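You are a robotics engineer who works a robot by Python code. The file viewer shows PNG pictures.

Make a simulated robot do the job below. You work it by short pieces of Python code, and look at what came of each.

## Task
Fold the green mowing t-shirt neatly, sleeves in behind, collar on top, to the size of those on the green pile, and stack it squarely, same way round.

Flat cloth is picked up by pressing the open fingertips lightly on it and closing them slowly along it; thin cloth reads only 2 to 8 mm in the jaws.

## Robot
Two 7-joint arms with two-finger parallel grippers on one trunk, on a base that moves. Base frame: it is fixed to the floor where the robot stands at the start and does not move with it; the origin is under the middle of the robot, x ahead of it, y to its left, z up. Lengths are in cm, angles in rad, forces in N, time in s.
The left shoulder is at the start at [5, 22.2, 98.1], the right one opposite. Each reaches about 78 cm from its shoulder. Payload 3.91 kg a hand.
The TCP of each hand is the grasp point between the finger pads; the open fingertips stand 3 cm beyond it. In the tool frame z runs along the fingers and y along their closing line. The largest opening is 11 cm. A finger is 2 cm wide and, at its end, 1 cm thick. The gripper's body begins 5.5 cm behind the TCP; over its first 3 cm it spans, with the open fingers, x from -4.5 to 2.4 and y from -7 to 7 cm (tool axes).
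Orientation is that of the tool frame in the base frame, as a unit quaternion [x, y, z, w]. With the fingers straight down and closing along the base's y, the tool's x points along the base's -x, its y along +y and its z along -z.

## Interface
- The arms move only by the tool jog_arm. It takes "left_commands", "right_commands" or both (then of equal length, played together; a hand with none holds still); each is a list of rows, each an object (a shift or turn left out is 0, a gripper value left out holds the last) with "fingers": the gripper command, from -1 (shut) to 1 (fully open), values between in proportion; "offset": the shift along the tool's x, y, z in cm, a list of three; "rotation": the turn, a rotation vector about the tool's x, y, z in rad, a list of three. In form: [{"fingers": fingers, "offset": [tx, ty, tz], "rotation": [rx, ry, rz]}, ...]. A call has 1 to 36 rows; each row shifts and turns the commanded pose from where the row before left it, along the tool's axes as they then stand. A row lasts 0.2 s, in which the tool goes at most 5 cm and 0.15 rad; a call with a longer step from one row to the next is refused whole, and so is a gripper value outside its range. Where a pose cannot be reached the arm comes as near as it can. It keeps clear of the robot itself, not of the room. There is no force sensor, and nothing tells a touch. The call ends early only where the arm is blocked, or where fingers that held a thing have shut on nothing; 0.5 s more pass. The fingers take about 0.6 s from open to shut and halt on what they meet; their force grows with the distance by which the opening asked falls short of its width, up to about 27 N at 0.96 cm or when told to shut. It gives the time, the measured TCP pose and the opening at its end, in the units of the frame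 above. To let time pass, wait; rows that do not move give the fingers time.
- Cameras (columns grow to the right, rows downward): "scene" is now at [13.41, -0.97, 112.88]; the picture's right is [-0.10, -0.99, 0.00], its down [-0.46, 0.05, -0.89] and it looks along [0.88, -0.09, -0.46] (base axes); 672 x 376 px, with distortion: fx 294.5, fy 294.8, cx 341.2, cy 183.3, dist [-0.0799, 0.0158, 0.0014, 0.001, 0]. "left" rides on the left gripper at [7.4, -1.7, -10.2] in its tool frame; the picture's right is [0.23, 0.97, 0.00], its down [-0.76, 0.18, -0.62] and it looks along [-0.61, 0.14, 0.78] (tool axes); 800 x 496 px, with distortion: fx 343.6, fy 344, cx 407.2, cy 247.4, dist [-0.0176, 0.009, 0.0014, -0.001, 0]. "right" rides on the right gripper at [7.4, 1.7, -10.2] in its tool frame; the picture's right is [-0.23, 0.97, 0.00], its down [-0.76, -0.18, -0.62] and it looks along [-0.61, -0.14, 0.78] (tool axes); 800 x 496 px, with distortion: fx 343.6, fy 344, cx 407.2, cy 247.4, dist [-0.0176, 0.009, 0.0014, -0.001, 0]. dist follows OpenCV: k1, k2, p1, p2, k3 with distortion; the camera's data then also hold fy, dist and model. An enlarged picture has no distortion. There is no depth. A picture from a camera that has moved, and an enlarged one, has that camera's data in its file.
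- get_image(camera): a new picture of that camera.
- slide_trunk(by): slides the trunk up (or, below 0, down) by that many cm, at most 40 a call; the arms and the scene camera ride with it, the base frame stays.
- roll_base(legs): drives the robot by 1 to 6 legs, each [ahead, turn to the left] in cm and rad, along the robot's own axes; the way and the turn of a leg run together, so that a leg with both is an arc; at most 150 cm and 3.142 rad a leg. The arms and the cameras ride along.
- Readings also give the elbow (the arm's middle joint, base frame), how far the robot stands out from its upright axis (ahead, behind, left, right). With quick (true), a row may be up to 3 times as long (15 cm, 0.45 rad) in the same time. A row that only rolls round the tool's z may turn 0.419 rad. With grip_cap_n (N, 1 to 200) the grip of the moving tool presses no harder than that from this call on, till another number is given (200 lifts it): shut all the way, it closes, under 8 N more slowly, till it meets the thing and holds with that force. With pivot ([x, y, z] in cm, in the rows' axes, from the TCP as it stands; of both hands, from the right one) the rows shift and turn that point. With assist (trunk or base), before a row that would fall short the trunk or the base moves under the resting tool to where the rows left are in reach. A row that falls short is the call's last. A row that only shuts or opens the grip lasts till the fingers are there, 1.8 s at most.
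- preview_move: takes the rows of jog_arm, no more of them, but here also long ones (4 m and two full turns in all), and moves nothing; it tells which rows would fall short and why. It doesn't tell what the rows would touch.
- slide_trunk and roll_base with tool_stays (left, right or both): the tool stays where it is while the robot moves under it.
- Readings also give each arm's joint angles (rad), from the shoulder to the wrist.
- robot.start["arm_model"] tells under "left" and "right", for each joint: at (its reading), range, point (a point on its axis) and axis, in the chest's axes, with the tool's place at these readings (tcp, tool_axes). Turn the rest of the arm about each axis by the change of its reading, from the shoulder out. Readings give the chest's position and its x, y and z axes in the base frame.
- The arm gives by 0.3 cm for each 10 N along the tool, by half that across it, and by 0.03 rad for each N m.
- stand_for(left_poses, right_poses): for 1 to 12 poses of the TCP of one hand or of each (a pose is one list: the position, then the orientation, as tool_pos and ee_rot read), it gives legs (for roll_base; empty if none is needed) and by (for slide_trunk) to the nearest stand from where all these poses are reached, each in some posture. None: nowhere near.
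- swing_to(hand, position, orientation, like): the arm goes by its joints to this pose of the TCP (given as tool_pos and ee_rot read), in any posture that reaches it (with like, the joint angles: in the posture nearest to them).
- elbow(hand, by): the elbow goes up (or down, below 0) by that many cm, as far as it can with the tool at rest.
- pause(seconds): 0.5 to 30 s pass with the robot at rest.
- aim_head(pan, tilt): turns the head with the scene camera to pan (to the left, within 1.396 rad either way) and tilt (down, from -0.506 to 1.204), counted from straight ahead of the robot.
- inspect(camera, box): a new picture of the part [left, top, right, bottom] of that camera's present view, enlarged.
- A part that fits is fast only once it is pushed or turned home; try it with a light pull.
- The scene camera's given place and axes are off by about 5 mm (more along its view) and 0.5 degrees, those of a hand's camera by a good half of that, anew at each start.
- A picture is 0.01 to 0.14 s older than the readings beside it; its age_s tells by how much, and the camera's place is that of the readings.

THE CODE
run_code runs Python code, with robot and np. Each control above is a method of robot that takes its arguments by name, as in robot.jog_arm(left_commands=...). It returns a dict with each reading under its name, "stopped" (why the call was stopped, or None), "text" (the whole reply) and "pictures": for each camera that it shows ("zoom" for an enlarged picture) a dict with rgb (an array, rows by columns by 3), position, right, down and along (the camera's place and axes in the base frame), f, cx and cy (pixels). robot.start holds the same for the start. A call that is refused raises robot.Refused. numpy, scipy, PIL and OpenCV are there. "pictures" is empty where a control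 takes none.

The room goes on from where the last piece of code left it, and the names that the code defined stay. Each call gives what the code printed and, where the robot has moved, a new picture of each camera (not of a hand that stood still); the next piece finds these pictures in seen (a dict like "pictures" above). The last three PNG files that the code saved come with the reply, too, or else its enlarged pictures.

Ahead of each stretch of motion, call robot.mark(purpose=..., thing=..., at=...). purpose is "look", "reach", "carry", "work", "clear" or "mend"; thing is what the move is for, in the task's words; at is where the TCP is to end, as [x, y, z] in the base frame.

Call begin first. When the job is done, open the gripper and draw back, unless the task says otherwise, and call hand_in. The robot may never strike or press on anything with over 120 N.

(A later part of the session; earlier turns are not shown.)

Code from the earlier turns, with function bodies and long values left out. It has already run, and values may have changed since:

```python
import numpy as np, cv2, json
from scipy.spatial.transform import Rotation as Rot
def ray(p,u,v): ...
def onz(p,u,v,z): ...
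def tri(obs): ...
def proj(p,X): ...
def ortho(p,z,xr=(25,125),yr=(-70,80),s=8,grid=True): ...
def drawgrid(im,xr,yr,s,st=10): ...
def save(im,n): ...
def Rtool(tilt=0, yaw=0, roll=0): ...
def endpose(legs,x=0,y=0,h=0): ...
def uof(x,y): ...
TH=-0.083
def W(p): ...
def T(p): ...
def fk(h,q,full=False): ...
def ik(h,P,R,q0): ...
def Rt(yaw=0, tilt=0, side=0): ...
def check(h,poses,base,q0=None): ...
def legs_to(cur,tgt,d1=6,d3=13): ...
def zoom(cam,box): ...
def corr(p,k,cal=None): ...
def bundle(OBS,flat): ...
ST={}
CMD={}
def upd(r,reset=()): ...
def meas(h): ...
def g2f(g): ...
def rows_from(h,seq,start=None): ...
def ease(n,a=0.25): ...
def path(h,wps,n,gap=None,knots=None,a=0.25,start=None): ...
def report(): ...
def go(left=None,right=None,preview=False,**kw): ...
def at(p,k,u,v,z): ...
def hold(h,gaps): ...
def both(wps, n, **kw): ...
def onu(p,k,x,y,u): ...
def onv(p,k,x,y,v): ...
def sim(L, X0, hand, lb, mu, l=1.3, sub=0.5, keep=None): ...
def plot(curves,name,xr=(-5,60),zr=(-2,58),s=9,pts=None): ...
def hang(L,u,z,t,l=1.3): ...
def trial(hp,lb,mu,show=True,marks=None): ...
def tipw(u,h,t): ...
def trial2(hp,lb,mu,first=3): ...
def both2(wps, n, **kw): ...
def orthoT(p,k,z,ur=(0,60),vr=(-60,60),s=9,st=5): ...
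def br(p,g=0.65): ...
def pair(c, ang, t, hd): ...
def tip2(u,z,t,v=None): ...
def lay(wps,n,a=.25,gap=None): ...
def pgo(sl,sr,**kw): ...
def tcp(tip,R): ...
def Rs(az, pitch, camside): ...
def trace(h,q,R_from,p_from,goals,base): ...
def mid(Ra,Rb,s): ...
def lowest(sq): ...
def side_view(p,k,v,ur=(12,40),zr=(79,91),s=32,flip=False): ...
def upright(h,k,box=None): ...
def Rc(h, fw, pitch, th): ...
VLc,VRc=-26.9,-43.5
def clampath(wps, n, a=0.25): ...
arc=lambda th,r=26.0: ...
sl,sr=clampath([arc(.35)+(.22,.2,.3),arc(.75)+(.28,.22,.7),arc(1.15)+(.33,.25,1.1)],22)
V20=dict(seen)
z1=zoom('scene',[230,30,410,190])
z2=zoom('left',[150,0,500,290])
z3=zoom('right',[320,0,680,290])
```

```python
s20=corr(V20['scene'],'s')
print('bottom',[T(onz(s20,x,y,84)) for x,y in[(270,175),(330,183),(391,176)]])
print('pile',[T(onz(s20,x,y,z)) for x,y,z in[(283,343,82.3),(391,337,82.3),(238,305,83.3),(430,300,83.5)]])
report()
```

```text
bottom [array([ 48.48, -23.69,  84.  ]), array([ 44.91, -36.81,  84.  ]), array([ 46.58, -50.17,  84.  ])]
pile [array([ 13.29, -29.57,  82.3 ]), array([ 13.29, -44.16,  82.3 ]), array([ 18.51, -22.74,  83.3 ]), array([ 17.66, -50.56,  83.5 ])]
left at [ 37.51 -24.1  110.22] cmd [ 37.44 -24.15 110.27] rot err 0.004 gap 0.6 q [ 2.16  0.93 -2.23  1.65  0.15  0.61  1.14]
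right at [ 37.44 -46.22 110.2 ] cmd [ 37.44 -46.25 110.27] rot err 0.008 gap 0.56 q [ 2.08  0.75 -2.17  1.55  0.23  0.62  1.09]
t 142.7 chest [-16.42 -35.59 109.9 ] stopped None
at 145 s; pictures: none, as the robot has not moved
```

```python
robot.mark(purpose='mend',thing='take the green mowing t-shirt to the free table to redo its sleeves',at=list(W([24,3.4,108])))
sl,sr=clampath([(38,114,.22,.12,1.4,-23.6,-48.4),(31,116.5,.12,.05,1.55,-22.0,-50.8),(24,116.5,.08,.05,1.57,-21.9,-50.9)],20)
r=pgo(sl,sr)
```

```text
every row is in reach
left at [ 23.81 -18.87 116.59] cmd [ 23.76 -18.91 116.65] rot err 0.003 gap 0.6 q [ 2.32  1.36 -2.15  1.95  0.05  0.89  1.73]
right at [ 23.75 -53.84 116.56] cmd [ 23.76 -53.89 116.65] rot err 0.006 gap 0.56 q [ 2.29  1.19 -2.18  1.85  0.19  0.96  1.61]
t 149.2 chest [-16.4  -35.6  109.85] stopped None
at 149 s; pictures: scene, right, left
```

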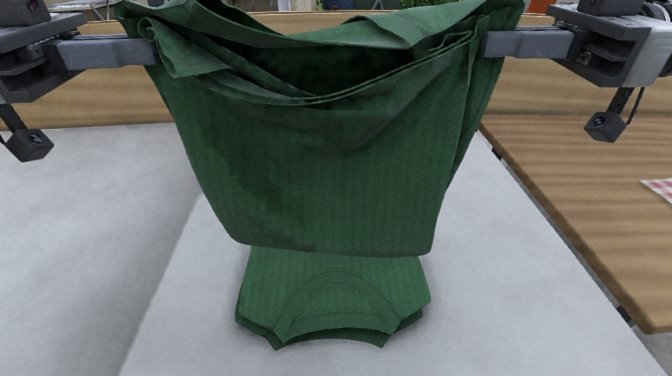

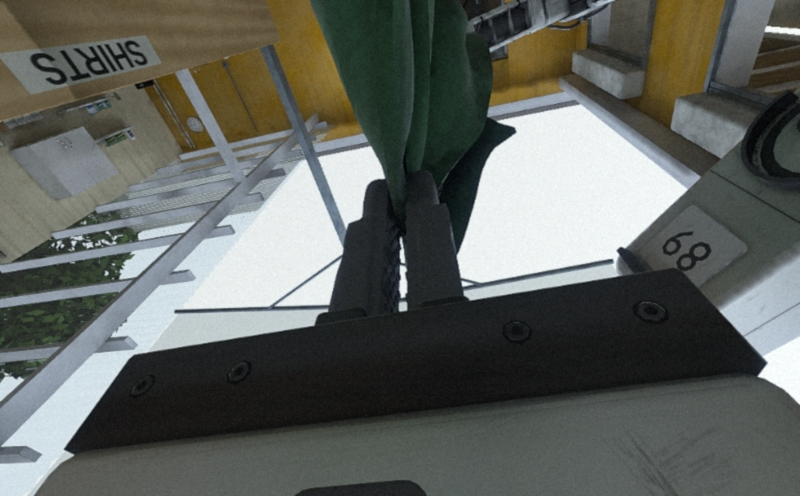

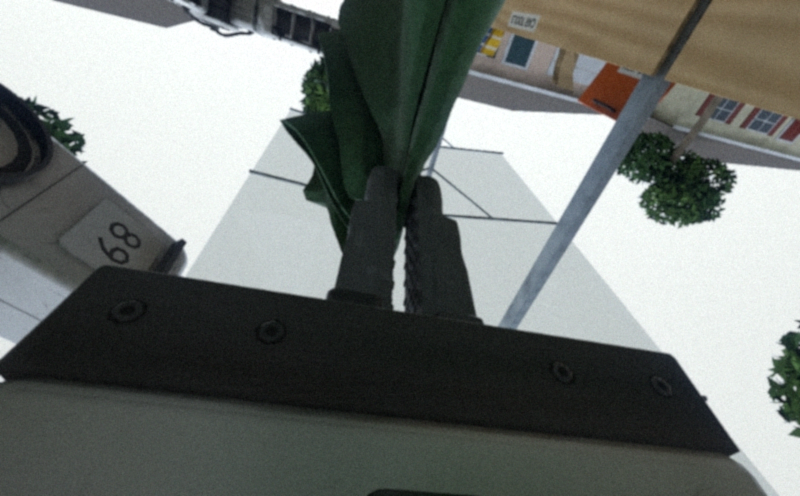

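```python
V21=dict(seen)
z1=zoom('scene',[90,0,330,135]);z2=zoom('scene',[320,0,560,135])
save(np.hstack([br(z1,.5),br(z2,.5)]),'z1.png')
z3=zoom('left',[270,60,470,260]);z4=zoom('right',[340,60,540,260])
save(np.hstack([br(z3,.4),br(z4,.4)]),'z2.png')
print([onu(V21['scene'],'s',x,y,24.5) for x,y in[(240,243),(330,250),(431,254)]])
```

```text
[array([ 24.5 , -23.34,  89.85]), array([ 24.5 , -36.34,  87.45]), array([ 24.5 , -52.33,  85.19])]
at 150 s; pictures: z1.png, z2.png
```

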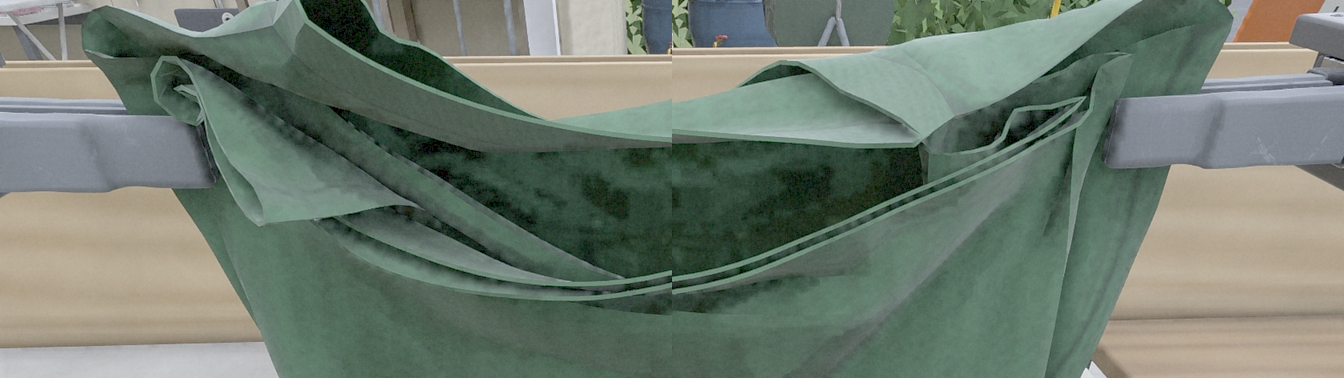

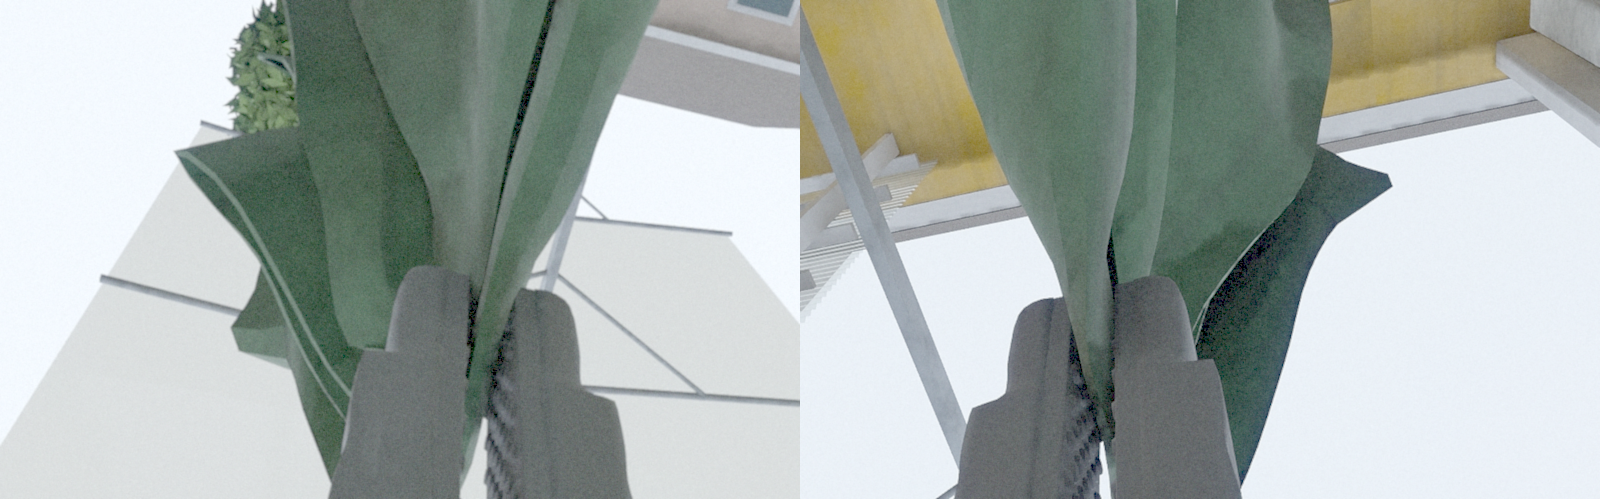

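```python
cur=ST['robot x, y, heading'];l0=[[-7.0,0.1]];c1=endpose(l0,*cur)
tg=W([-31,18,0]);legs=l0+legs_to(c1,[tg[0],tg[1],TH],0.0,10);print(legs)
r=robot.roll_base(legs=legs);upd(r,('left','right'));report();c_=ST['robot x, y, heading'];print(T([c_[0],c_[1],0]),c_[2]-TH,r['stopped'])
r=robot.aim_head(pan=0.0,tilt=0.85)
```

```text
[[-7.0, 0.1], [0.0, 1.7807363001876937], [48.36550225008137, 0.0], [10, -1.8327363001876937]]
left at [  5.18  39.3  116.6 ] cmd [  5.18  39.3  116.6 ] rot err 0.000 gap 0.56 q [ 2.32  1.36 -2.14  1.95  0.05  0.89  1.74]
right at [  9.82   4.65 116.58] cmd [  9.82   4.65 116.58] rot err 0.000 gap 0.5 q [ 2.28  1.19 -2.18  1.85  0.19  0.96  1.61]
t 162.3 chest [-32.44  17.33 109.85] stopped None
[-32.3  17.6   0. ] 0.085 None
at 163 s; pictures: scene, right, left
```

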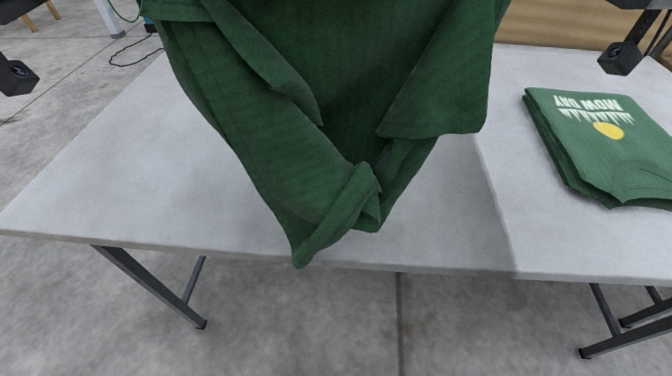

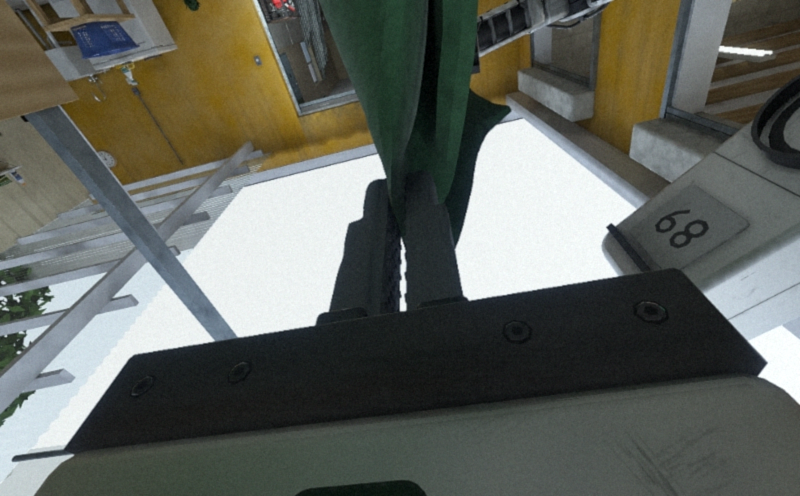

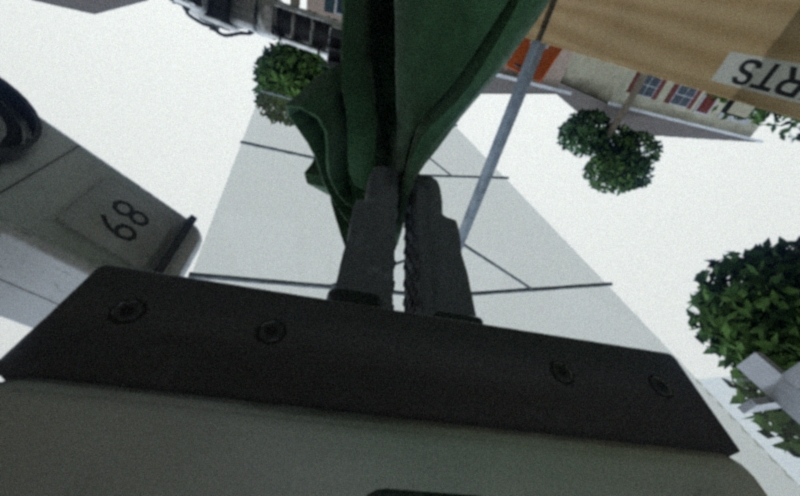

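```python
V22=dict(seen)
z1=zoom('scene',[130,0,520,280]);save(cv2.resize(br(z1,.45),None,fx=1.7,fy=1.7,interpolation=cv2.INTER_CUBIC),'z1.png')
z3=zoom('left',[250,0,560,280]);z4=zoom('right',[300,0,560,280])
save(np.hstack([br(z3,.4),br(z4,.4)]),'z2.png')
s22=corr(V22['scene'],'s')
print([T(onz(s22,x,y,80.5)) for x,y in[(297,268),(375,232),(360,162)]])
```

```text
[array([-1.73, 26.17, 80.5 ]), array([ 5.47, 14.6 , 80.5 ]), array([21.41, 17.6 , 80.5 ])]
at 164 s; pictures: z1.png, z2.png
```

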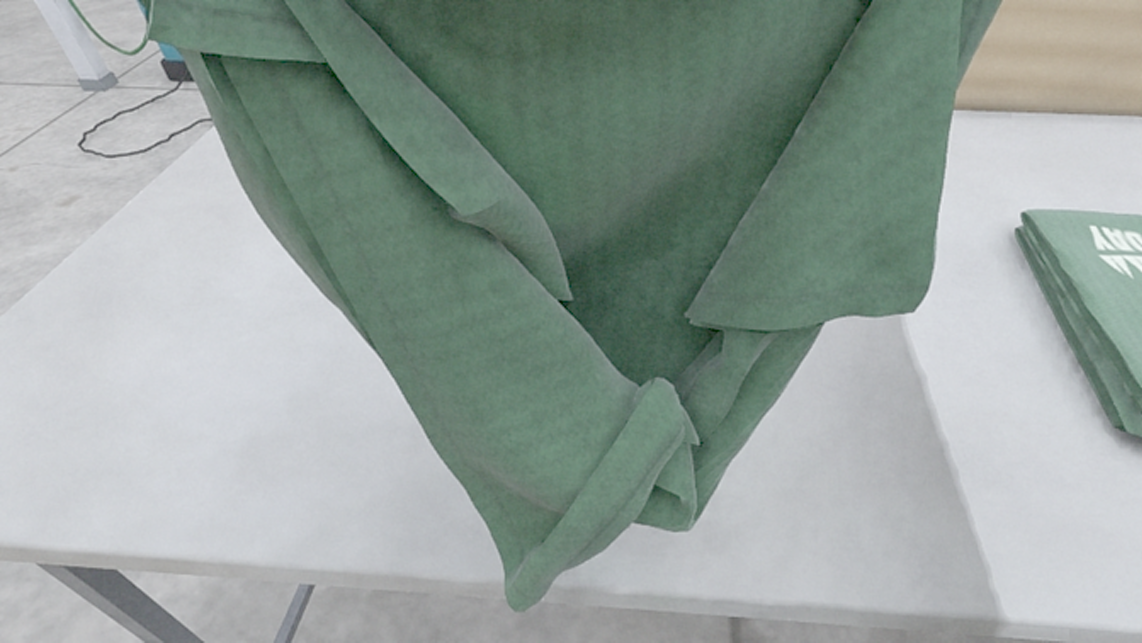

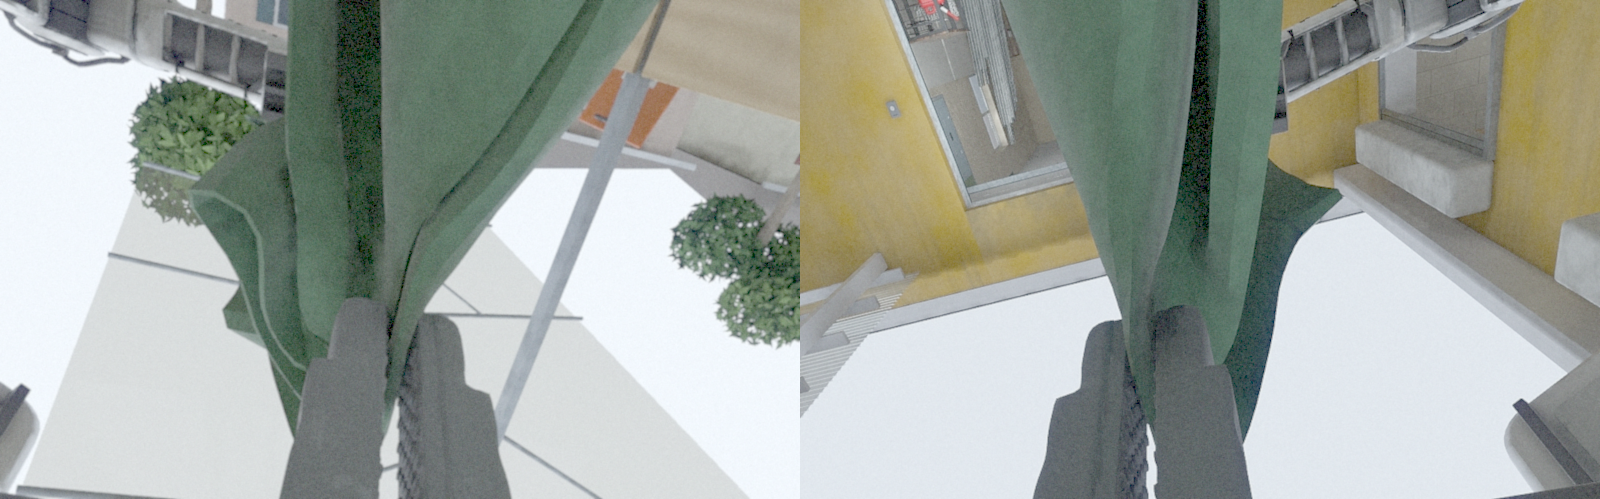

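```python
robot.mark(purpose='mend',thing='hang the green mowing t-shirt out straight by its shoulders',at=list(W([9,2.4,144])))
r=robot.slide_trunk(by=13.5);upd(r,('left','right'))
VLc,VRc=34.7,5.3
sl,sr=clampath([(9,144,.1,.1,1.57)],12,a=.4)
r=pgo(sl,sr)
```

```text
every row is in reach
left at [  8.68  37.72 144.34] cmd [  8.7   37.67 144.3 ] rot err 0.004 gap 0.56 q [ 2.43  0.99 -2.02  1.49  0.15  1.16  1.98]
right at [  8.72   2.28 144.42] cmd [  8.7    2.33 144.3 ] rot err 0.003 gap 0.5 q [ 2.59  1.16 -2.06  1.7   0.    0.97  2.15]
t 168.8 chest [-32.46  17.33 123.35] stopped None
at 169 s; pictures: scene, right, left
```

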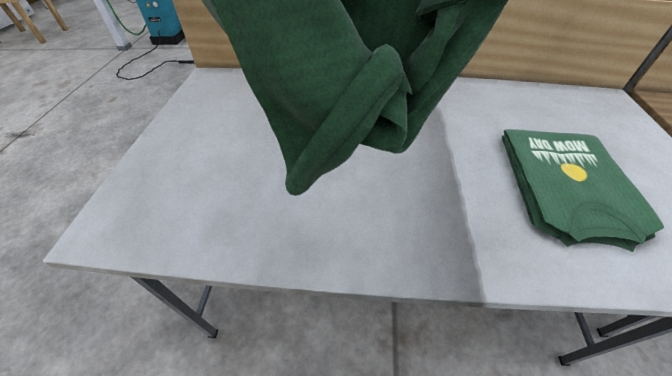

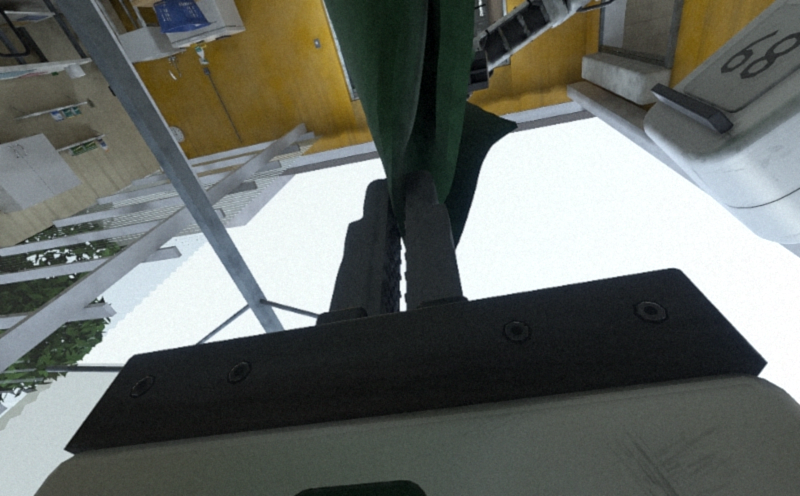

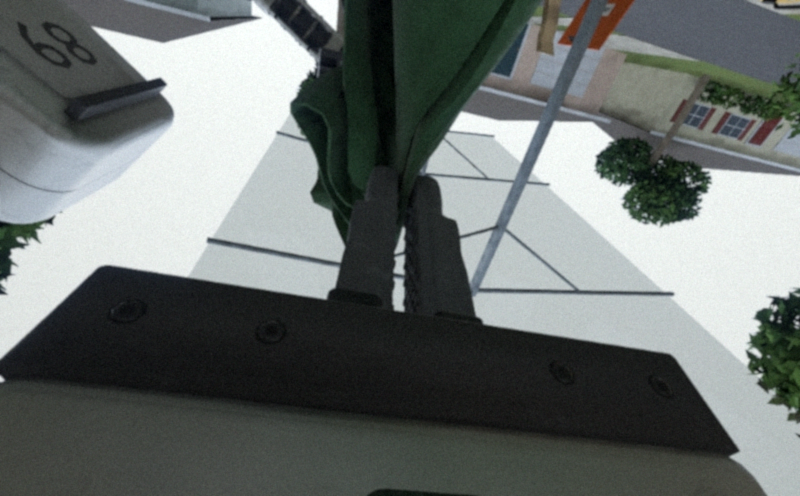

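```python
robot.mark(purpose='mend',thing='lay the green mowing t-shirt on the table to take its left edge',at=list(W([-3.5,29,85])))
r=robot.slide_trunk(by=-13.5);upd(r,('left','right'))
VLc,VRc=27.0,-2.2
sl,sr=clampath([(22,127,.25,.1,1.57,30,.7),(30,120.5,.45,.12,1.5,27,-2.2),(22,108,.3,.2,1.3),(12,96,.12,.3,.95),(3,87.5,.03,.45,.5),(-3.5,84,0,.55,.12)],34,a=.15)
print(lowest(sl),lowest(sr))
r=pgo(sl,sr)
```

```text
82.27314726993671 82.27314726993671
every row is in reach
left at [-3.41 29.57 85.43] cmd [-3.5  29.56 85.57] rot err 0.008 gap 0.56 q [ 1.54  1.14 -2.11  2.19 -0.7   0.47  0.2 ]
right at [-3.54 -4.74 85.53] cmd [-3.5  -4.76 85.57] rot err 0.003 gap 0.5 q [ 1.58  1.71 -2.13  2.16 -0.68  0.83 -0.02]
t 178.4 chest [-32.44  17.32 109.77] stopped None
at 178 s; pictures: scene, right, left
```

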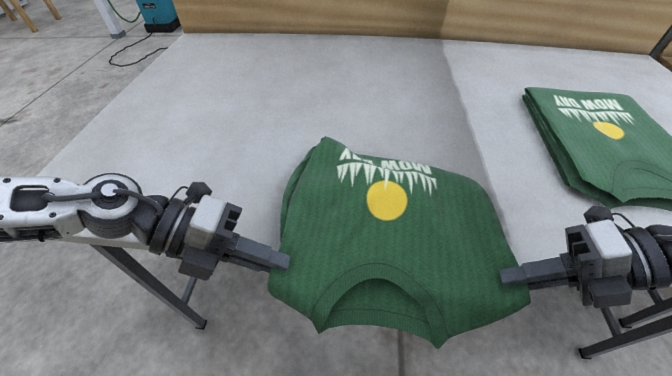

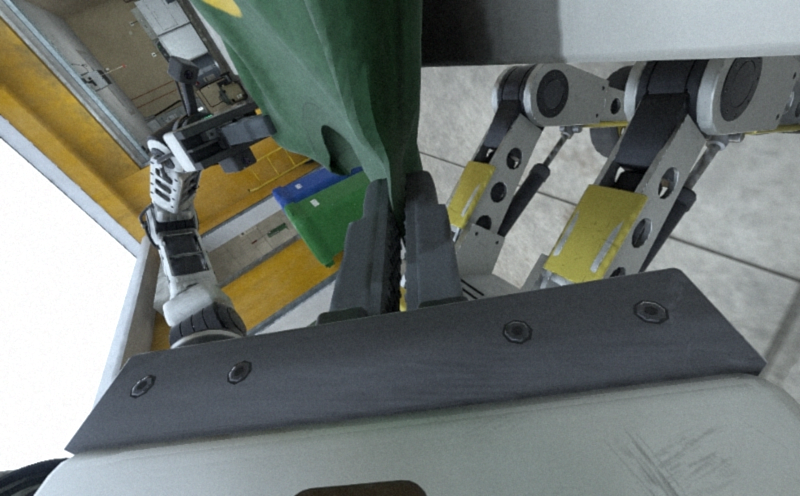

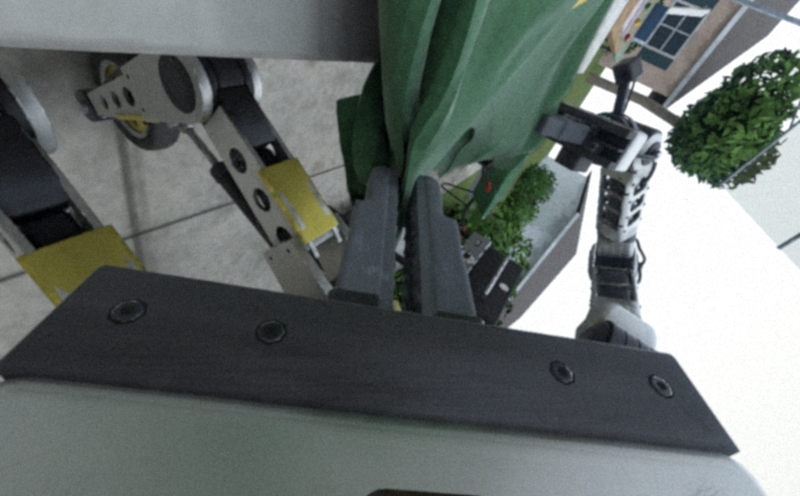

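```python
V23=dict(seen)
z1=zoom('scene',[250,120,540,360]);save(cv2.resize(br(z1,.55),None,fx=1.6,fy=1.6,interpolation=cv2.INTER_CUBIC),'z1.png')
z2=zoom('scene',[270,120,400,220]);save(br(z2,.5),'z2.png')
z3=zoom('left',[310,0,560,260]);save(np.ascontiguousarray(np.rot90(br(z3,.45),1)),'z3.png')
s23=corr(V23['scene'],'s')
for z in(82,84,86,88): print(z,[T(onz(s23,x,y,z))[:2] for x,y in[(326,137),(355,151),(480,183),(288,185),(281,215)]])
```

```text
82 [array([26.63, 24.92]), array([22.81, 18.72]), array([16.19, -4.36]), array([13. , 30.2]), array([ 6.49, 30.08])]
84 [array([24.25, 24.58]), array([20.62, 18.69]), array([14.34, -3.22]), array([11.31, 29.59]), array([ 5.13, 29.47])]
86 [array([21.87, 24.23]), array([18.44, 18.66]), array([12.49, -2.09]), array([ 9.62, 28.98]), array([ 3.77, 28.87])]
88 [array([19.49, 23.89]), array([16.25, 18.63]), array([10.64, -0.95]), array([ 7.92, 28.37]), array([ 2.41, 28.26])]
at 179 s; pictures: z1.png, z2.png, z3.png
```

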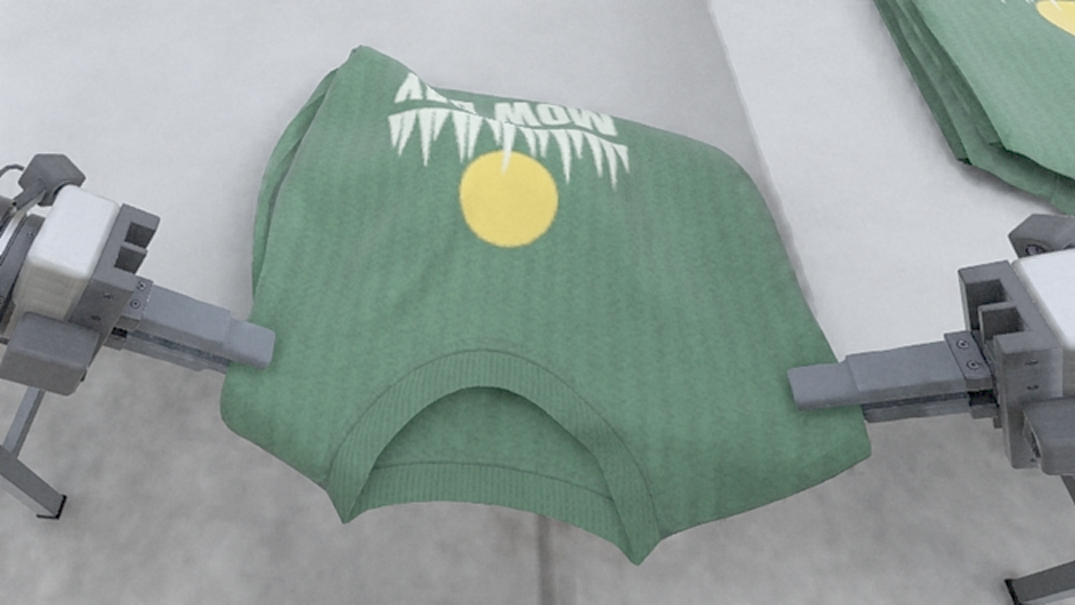

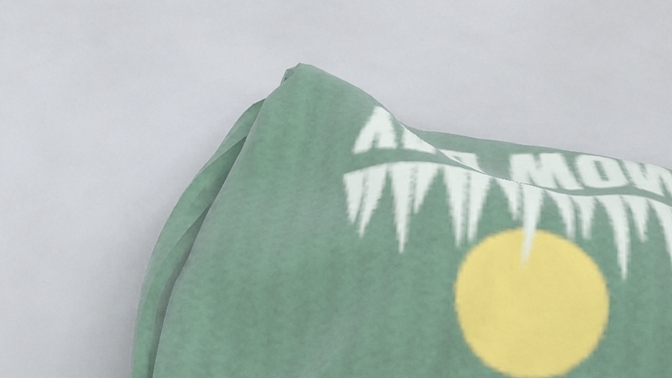

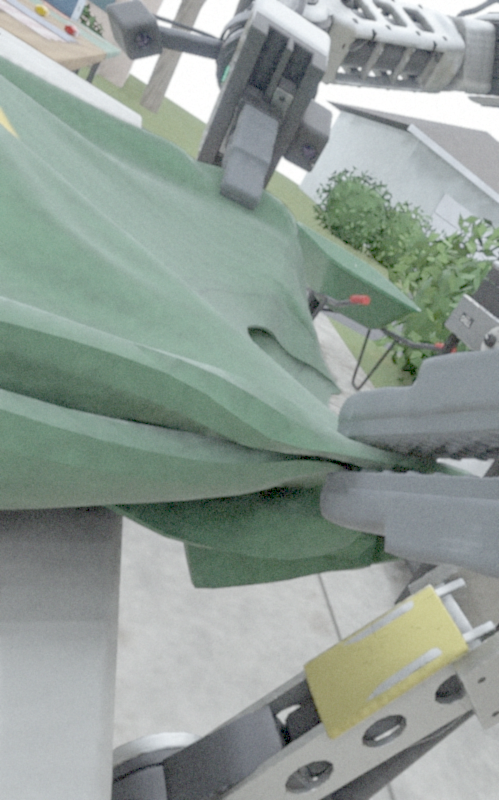

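```python
robot.mark(purpose='mend',thing='deeper grip on the left shoulder and hem of the green mowing t-shirt',at=list(W([-3.2,27.6,85.2])))
RB=Rc('left',0,.55,.12)
sl=[(tcp([-3.4,27.0,83.7],RB),RB,3.0),(tcp([-3.3,26.9,83.3],RB),RB,5.0)]
sl+=path('left',[(tcp([-3.2,25.2,83.3],RB),RB)],4,a=.5,start=(sl[-1][0],RB))
r=go(sl)
```

```text
left at [-3.09 27.79 84.72] cmd [-3.2  27.76 84.87] rot err 0.007 gap 5.04 q [ 1.52  1.06 -2.11  2.18 -0.71  0.4   0.23]
right at [-3.53 -4.74 85.54] cmd [-3.5  -4.76 85.57] rot err 0.004 gap 0.5 q [ 1.58  1.71 -2.13  2.16 -0.68  0.83 -0.02]
t 180.3 chest [-32.45  17.32 109.77] stopped None
at 180 s; pictures: scene, left
```

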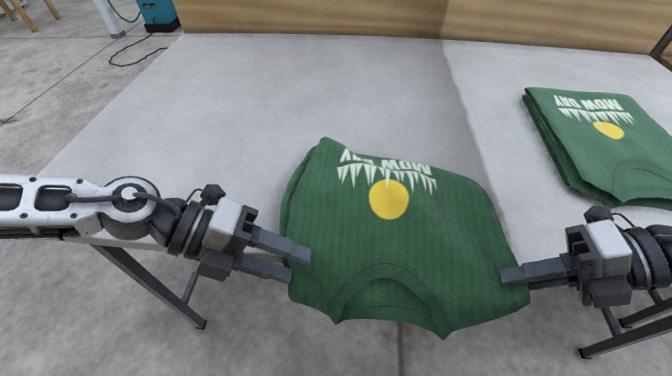

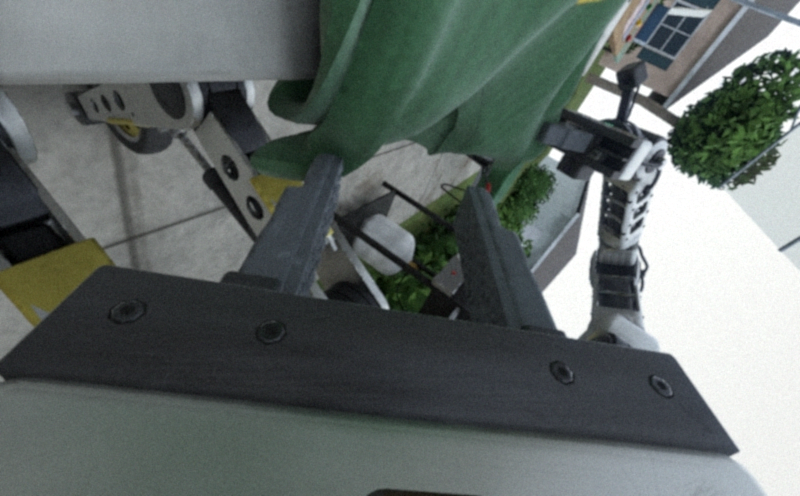

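```python
V24=dict(seen)
z1=zoom('scene',[250,200,400,340]);save(br(z1,.5),'z1.png')
z3=zoom('left',[220,0,520,240])
save(np.vstack([side_view(z3,'l',27.0,(-10,10),(74,88),36),side_view(z3,'l',25.0,(-10,10),(74,88),36)]),'z2.png')
save(np.ascontiguousarray(np.rot90(br(z3,.45),1)),'z3.png')
s24=corr(V24['scene'],'s');l24=corr(V24['left'],'l')
x,e=tri([(s24,288,294),(l24,251,160)]);print(T(x),e)
```

```text
[-4.55 27.56 76.91] [0.08, 0.08]
at 181 s; pictures: z1.png, z2.png, z3.png
```

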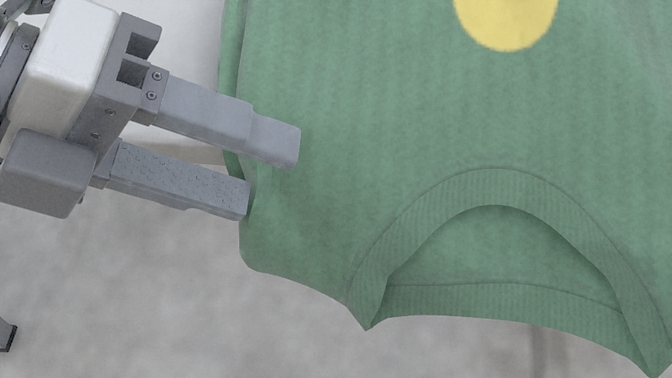

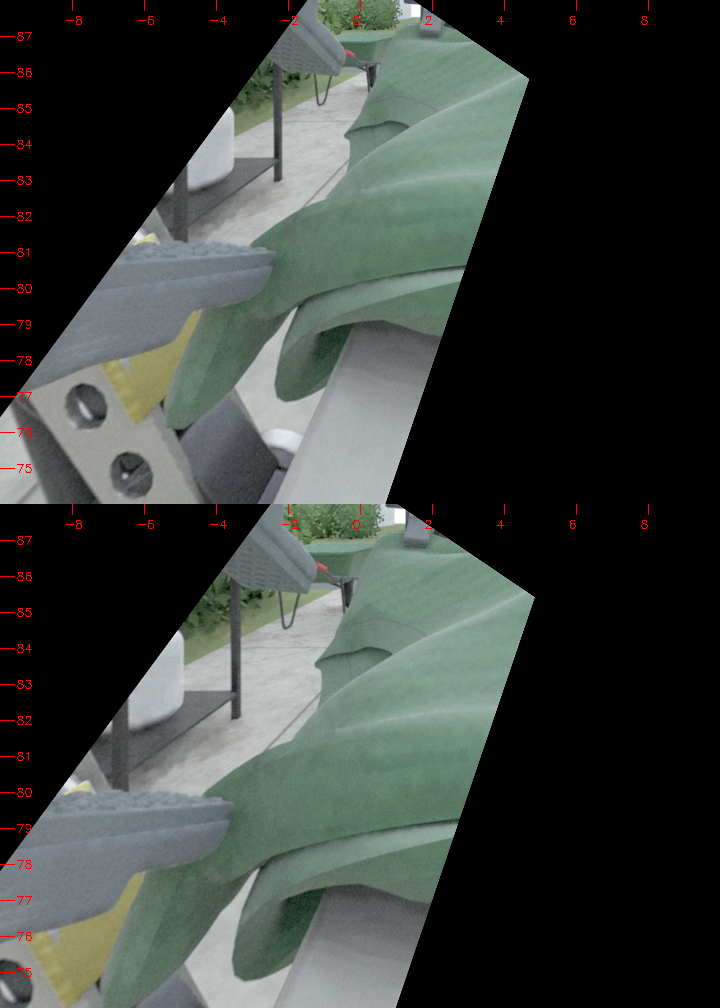

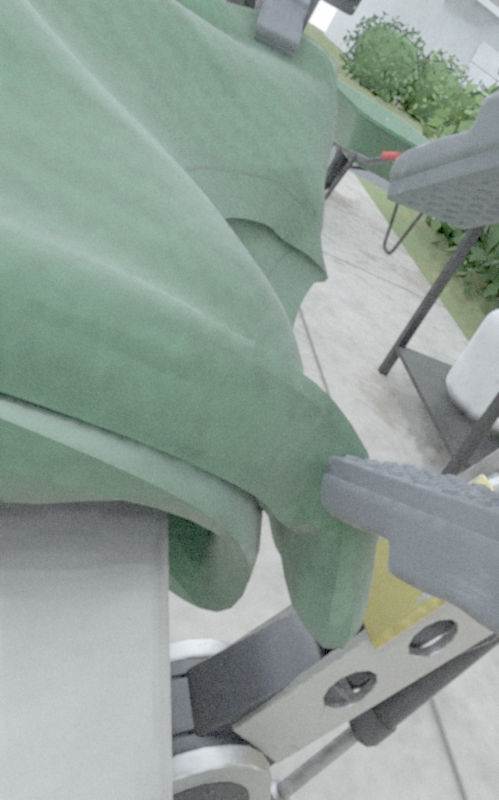

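```python
robot.mark(purpose='mend',thing='left end of the half fold of the green mowing t-shirt',at=list(W([21,24,88])))
RBh=Rs(-np.pi/2,1.15,1)
p,R=CMD['right'];op=[(p.copy(),R,3.0)]
sr=op+[(a_,b_,g) for (a_,b_,_),g in zip(path('right',[(p+[0,-3.5,2.5],R),(np.array([4,-3,97]),mid(R,Rt(-np.pi),.55)),(np.array([22.5,23,98]),Rt(-np.pi))],25,a=.25),np.linspace(3,5,25))]
p,R=CMD['left']
sl=[(p.copy(),R,None)]+path('left',[(p+[0,4,2.5],R),(np.array([4,38,93]),RBh)],25,a=.25)
r=pgo(sl,sr)
```

```text
every row is in reach
left at [ 4.08 38.05 92.9 ] cmd [ 4. 38. 93.] rot err 0.005 gap 5.04 q [ 2.07  1.02 -2.15  2.04 -1.08  1.03  0.71]
right at [22.47 23.   97.97] cmd [22.5 23.  98. ] rot err 0.008 gap 5.1 q [ 1.77 -0.05 -1.72  0.77 -1.32  1.61  0.89]
t 186.7 chest [-32.45  17.33 109.79] stopped None
at 187 s; pictures: scene, right, left
```

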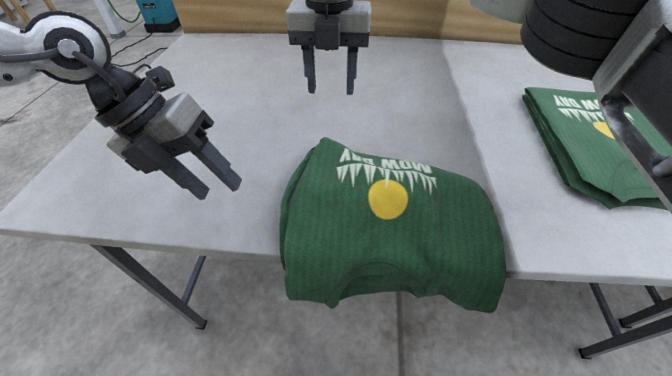

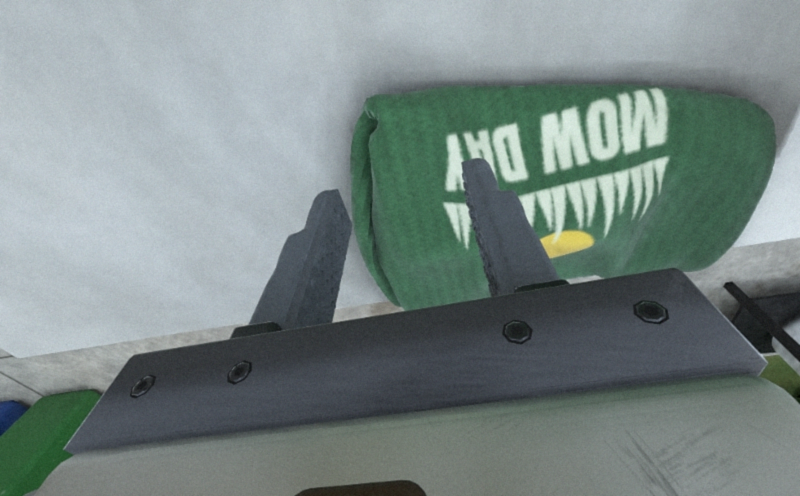

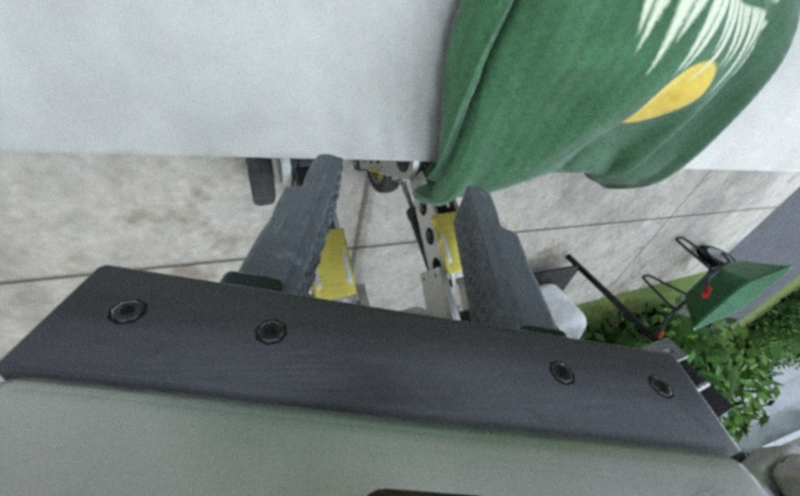

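```python
V25=dict(seen);s25=corr(V25['scene'],'s');r25=corr(V25['right'],'r')
z1=zoom('right',[320,70,480,230]);save(br(z1,.5),'z1.png')
z2=zoom('scene',[270,120,400,220]);save(br(z2,.5),'z2.png')
for n,o in [('A',[(s25,324,138),(r25,369,98)]),('grassL',[(s25,337,166),(r25,443,202)]),('grassR',[(s25,437,177),(r25,668,157)]),('Y',[(s25,345,149),(r25,449,134)])]:
    x,e=tri(o);print(n,T(x),e)
```

```text
A [24.06 24.99 83.91] [0.04, 0.04]
grassL [15.54 21.55 84.92] [0.08, 0.08]
grassR [15.1   4.24 83.99] [0.11, 0.11]
Y [20.6  20.37 84.42] [0.2, 0.2]
at 187 s; pictures: z1.png, z2.png
```

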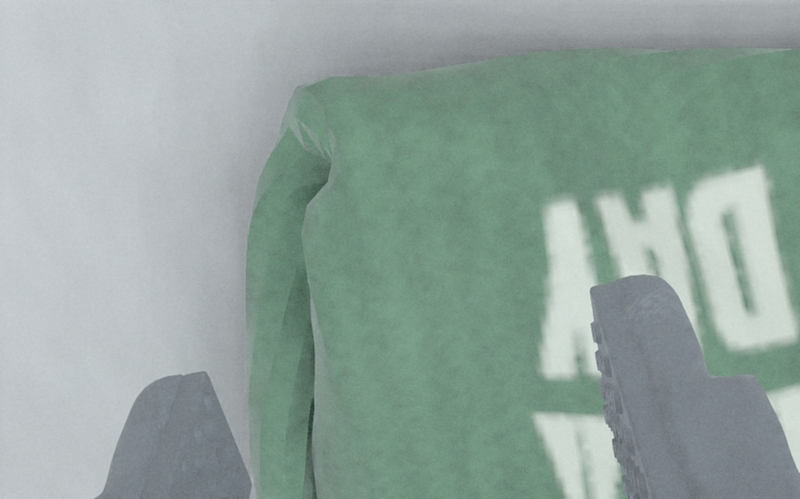

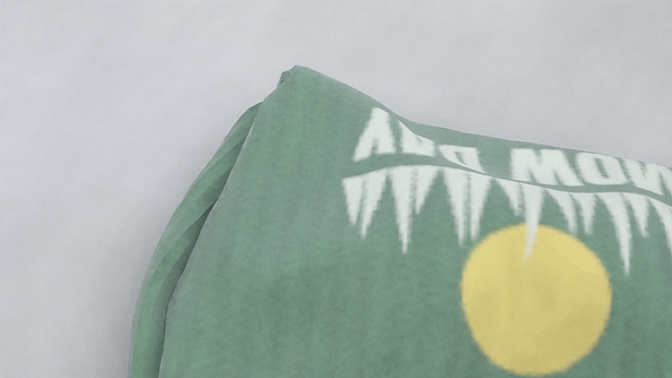

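```python
def segd(a,b,c,d):
    t=np.linspace(0,1,12)[:,None];P=a+(b-a)*t;Q=c+(d-c)*t;return np.linalg.norm(P[:,None]-Q[None],axis=2).min()
def links(h,q):
    P,Q,pts=fk(h,q,True);cam=P+Q@np.array([7.4,-1.7 if h=='left' else 1.7,-10.2])
    return [(pts[1],pts[3],5.5),(pts[3],pts[5],5.0),(pts[5],P-Q[:,2]*9,5.0),(P-Q[:,2]*7.5+Q[:,1]*4.5,P-Q[:,2]*7.5-Q[:,1]*4.5,3.5),(cam,cam,3.0)]
def both_ik(wps,base,qs):
    Rb=Rot.from_euler('z',base[3]);qs=dict(qs)
    for name,zc,poses in wps:
        s_=name
        for h in('left','right'):
            tip,R=poses[h];pc=Rb.inv().apply(tcp(tip,R)-np.array([base[0],base[1],zc]))
            for _ in range(3): qs[h],e=ik(h,pc,Rb.inv()*R,qs[h])
            s_+=' | %s err %.1f %s'%(h[0],e,np.round(qs[h],1))
        dm=min(segd(a,b,c,d)-r1-r2 for a,b,r1 in links('left',qs['left']) for c,d,r2 in links('right',qs['right']))
        print(s_,'gap %.1f'%dm)
def Rv(tilt,lean): return Rt(np.pi,tilt,lean)   # lean>0: fingers toward +v
q0={'left':np.array([2.3,.6,-1.8,1.3,-1.3,1.6,1.0]),'right':np.array([2.3,.3,-1.8,1.3,-1.3,1.6,1.0])}
print('right far')
for base in([-15,-27,0,0.0],[-17,-40,0,0.3]):
    print(base)
    both_ik([('P1',124,{'left':([22.5,-26,137],Rv(.45,-.1)),'right':([46.5,-26,137],Rv(.85,.25))}),
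     ('P2',120,{'left':([22.5,-54,112],Rv(.1,-.6)),'right':([46.5,-54,112],Rv(.45,0))}),
     ('P3',112,{'left':([22.5,-25,88],Rv(0,-.6)),'right':([46.5,-25,88],Rv(.4,0))})],base,q0)
print('left far')
for base in([-15,-40,0,0.0],[-17,-30,0,-0.3]):
    print(base)
    both_ik([('P1',124,{'right':([22.5,-26,137],Rv(.45,.35)),'left':([46.5,-26,137],Rv(.85,0))}),
     ('P2',120,{'right':([22.5,-54,112],Rv(.1,0)),'left':([46.5,-54,112],Rv(.55,-.5))}),
     ('P3',112,{'right':([22.5,-25,88],Rv(0,-.1)),'left':([46.5,-25,88],Rv(.35,-.5))})],base,q0)
for x,y,z in[(352,140,82),(356,200,82),(367,140,84),(369,190,84)]: print(T(onz(r25,x,y,z)))
```

```text
right far
[-15, -27, 0, 0.0]
P1 | l err 0.0 [ 2.5  0.3 -1.6  1.6 -1.1  1.6  1.3] | r err 0.0 [ 2.2  0.1 -1.6  1.1 -1.7  1.3  1.1] gap 1.5
P2 | l err 0.0 [ 1.9 -0.2 -1.6  1.3 -1.4  1.   1.6] | r err 0.0 [ 1.9  0.7 -1.7  1.3 -1.6  1.4  0.6] gap 3.0
P3 | l err 0.0 [ 1.4  0.8 -1.5  2.  -1.6  1.   1.2] | r err 0.0 [ 1.5 -0.  -1.7  1.  -1.9  1.2  1. ] gap 6.5
[-17, -40, 0, 0.3]
P1 | l err 0.0 [ 2.4  0.4 -1.6  1.5 -1.1  1.6  0.9] | r err 0.0 [ 2.2  0.1 -1.7  0.9 -1.8  1.4  1.3] gap 1.5
P2 | l err 0.0 [ 1.9 -0.1 -1.6  1.4 -1.2  1.   1.3] | r err 0.0 [ 2.   0.9 -1.7  1.6 -1.7  1.4  0.9] gap 6.6
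P3 | l err 0.0 [ 1.4  0.6 -1.5  1.7 -1.2  1.1  0.6] | r err 0.0 [ 1.5 -0.  -1.7  0.8 -1.9  1.3  1.1] gap 6.5
left far
[-15, -40, 0, 0.0]
P1 | l err 0.0 [ 2.2  0.5 -1.6  1.3 -1.7  1.4  0.8] | r err 0.0 [ 2.4 -0.  -1.5  1.3 -1.2  1.5  1.5] gap -0.2
P2 | l err 0.0 [ 1.8 -0.  -1.6  1.  -1.7  1.   1.3] | r err 0.0 [ 2.2  0.7 -1.8  2.  -1.2  1.5  1.2] gap 4.4
P3 | l err 0.0 [ 1.4  0.7 -1.4  1.3 -1.5  1.   0.6] | r err 0.0 [ 1.6 -0.3 -1.7  1.2 -1.5  1.6  1.5] gap 5.1
[-17, -30, 0, -0.3]
P1 | l err 0.0 [ 2.3  0.6 -1.8  1.4 -1.8  1.5  1. ] | r err 0.0 [ 2.4  0.  -1.4  1.3 -1.1  1.4  1.2] gap 1.5
P2 | l err 0.0 [ 1.8  0.1 -1.6  0.9 -1.8  1.   1.4] | r err 0.0 [ 2.1  0.6 -1.8  1.7 -1.2  1.5  0.8] gap 4.4
P3 | l err 0.0 [ 1.4  0.9 -1.5  1.5 -1.7  0.9  1. ] | r err 0.0 [ 1.6 -0.4 -1.7  1.2 -1.5  1.6  1.2] gap 5.5
[20.89 27.56 82.  ]
[15.64 28.95 82.  ]
[21.33 26.   84.  ]
[17.38 27.05 84.  ]
at 187 s; pictures: none, as the robot has not moved
```

```python
RA=Rot.from_euler('z',-.22)*Rt(-np.pi,.35)
TA=np.array([22.2,25.5,82.0])
sr=path('right',[(tcp(TA+[-.5,.1,6],RA),RA),(tcp(TA,RA),RA)],13,a=.4)
r=pgo(None,sr) if False else go(right=sr)
```

```text
left at [ 4.17 38.07 92.9 ] cmd [ 4. 38. 93.] rot err 0.005 gap 5.04 q [ 2.06  1.01 -2.15  2.04 -1.08  1.02  0.71]
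right at [21.22 25.83 84.79] cmd [21.2  25.72 84.82] rot err 0.003 gap 5.1 q [ 1.66 -0.08 -1.99  1.11 -1.66  1.21  1.56]
t 189.7 chest [-32.45  17.33 109.82] stopped None
at 190 s; pictures: scene, right
```

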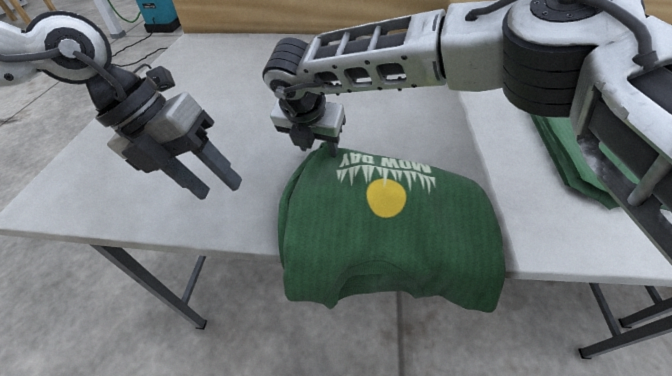

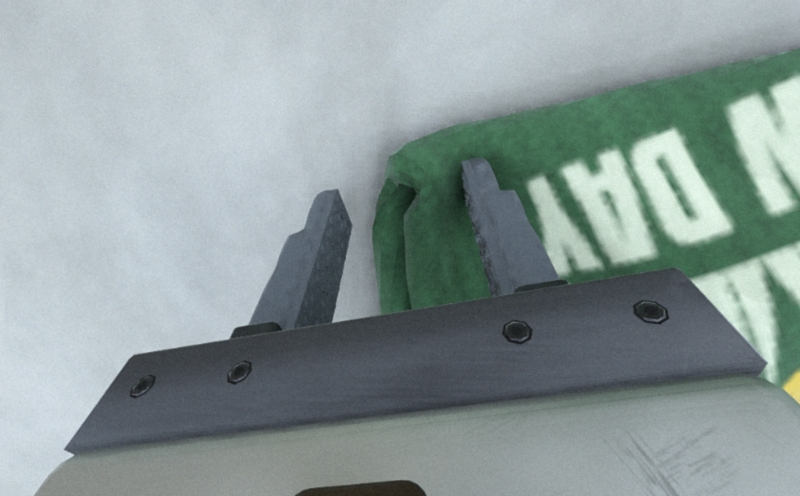

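```python
sr=[(tcp(TA+[0,-.1,-.55],RA),RA,5.0)]+[(tcp(TA+[0,-.3,-.55],RA),RA,g) for g in(4.2,3.4,2.6,1.9,0,0)]
r=go(right=sr)
```

```text
left at [ 4.16 38.06 92.91] cmd [ 4. 38. 93.] rot err 0.005 gap 5.04 q [ 2.06  1.01 -2.15  2.04 -1.08  1.02  0.71]
right at [21.14 25.44 84.34] cmd [21.2  25.42 84.27] rot err 0.005 gap 0.4 q [ 1.65 -0.07 -1.99  1.13 -1.67  1.2   1.57]
t 206.8 chest [-32.47  17.32 109.82] stopped None
at 207 s; pictures: scene, right
```

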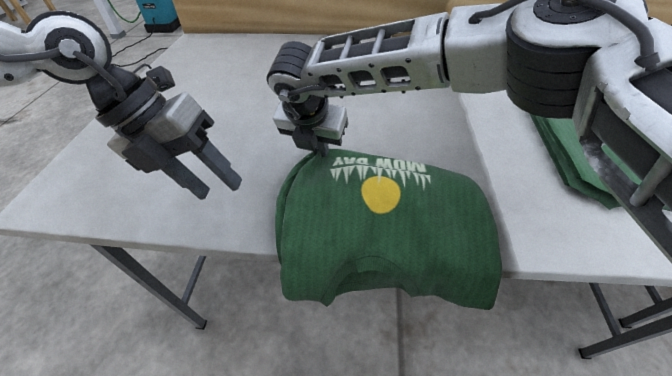

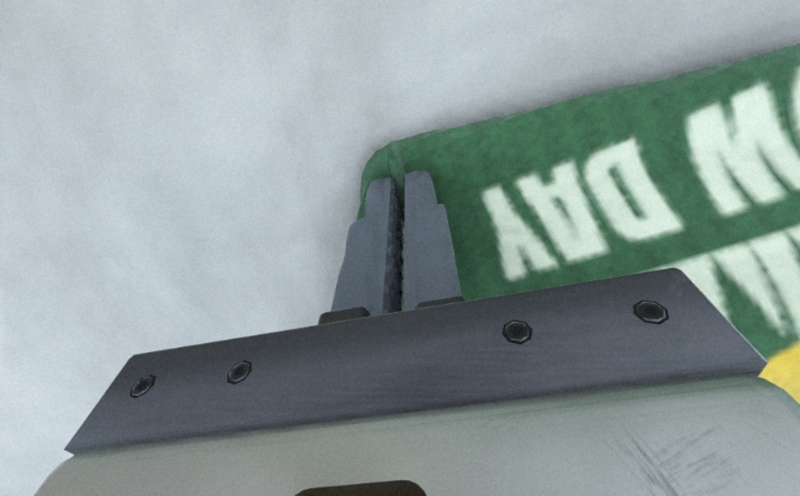

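```python
report()
print(CMD)
for c in ['scene','left','right']:
    r=robot.get_image(camera=c)
    p=r['pictures'][c]
    from PIL import Image
    Image.fromarray(p['rgb']).save(f'/tmp/now_{c}.png')
```

```text
left at [ 4.16 38.06 92.91] cmd [ 4. 38. 93.] rot err 0.005 gap 5.04 q [ 2.06  1.01 -2.15  2.04 -1.08  1.02  0.71]
right at [21.14 25.44 84.34] cmd [21.2  25.42 84.27] rot err 0.005 gap 0.4 q [ 1.65 -0.07 -1.99  1.13 -1.67  1.2   1.57]
t 206.8 chest [-32.47  17.32 109.82] stopped None
{'left': (array([ 4., 38., 93.]), Rotation.from_matrix(array([[ 1.  ,  0.  ,  0.  ],
                            [ 0.  , -0.91, -0.41],
                            [-0.  ,  0.41, -0.91]]))), 'right': (array([21.2 , 25.42, 84.27]), Rotation.from_matrix(array([[ 0.92, -0.22,  0.33],
                            [-0.2 , -0.98, -0.07],
                            [ 0.34,  0.  , -0.94]])))}
at 207 s; pictures: now_scene.png, now_left.png, now_right.png
```

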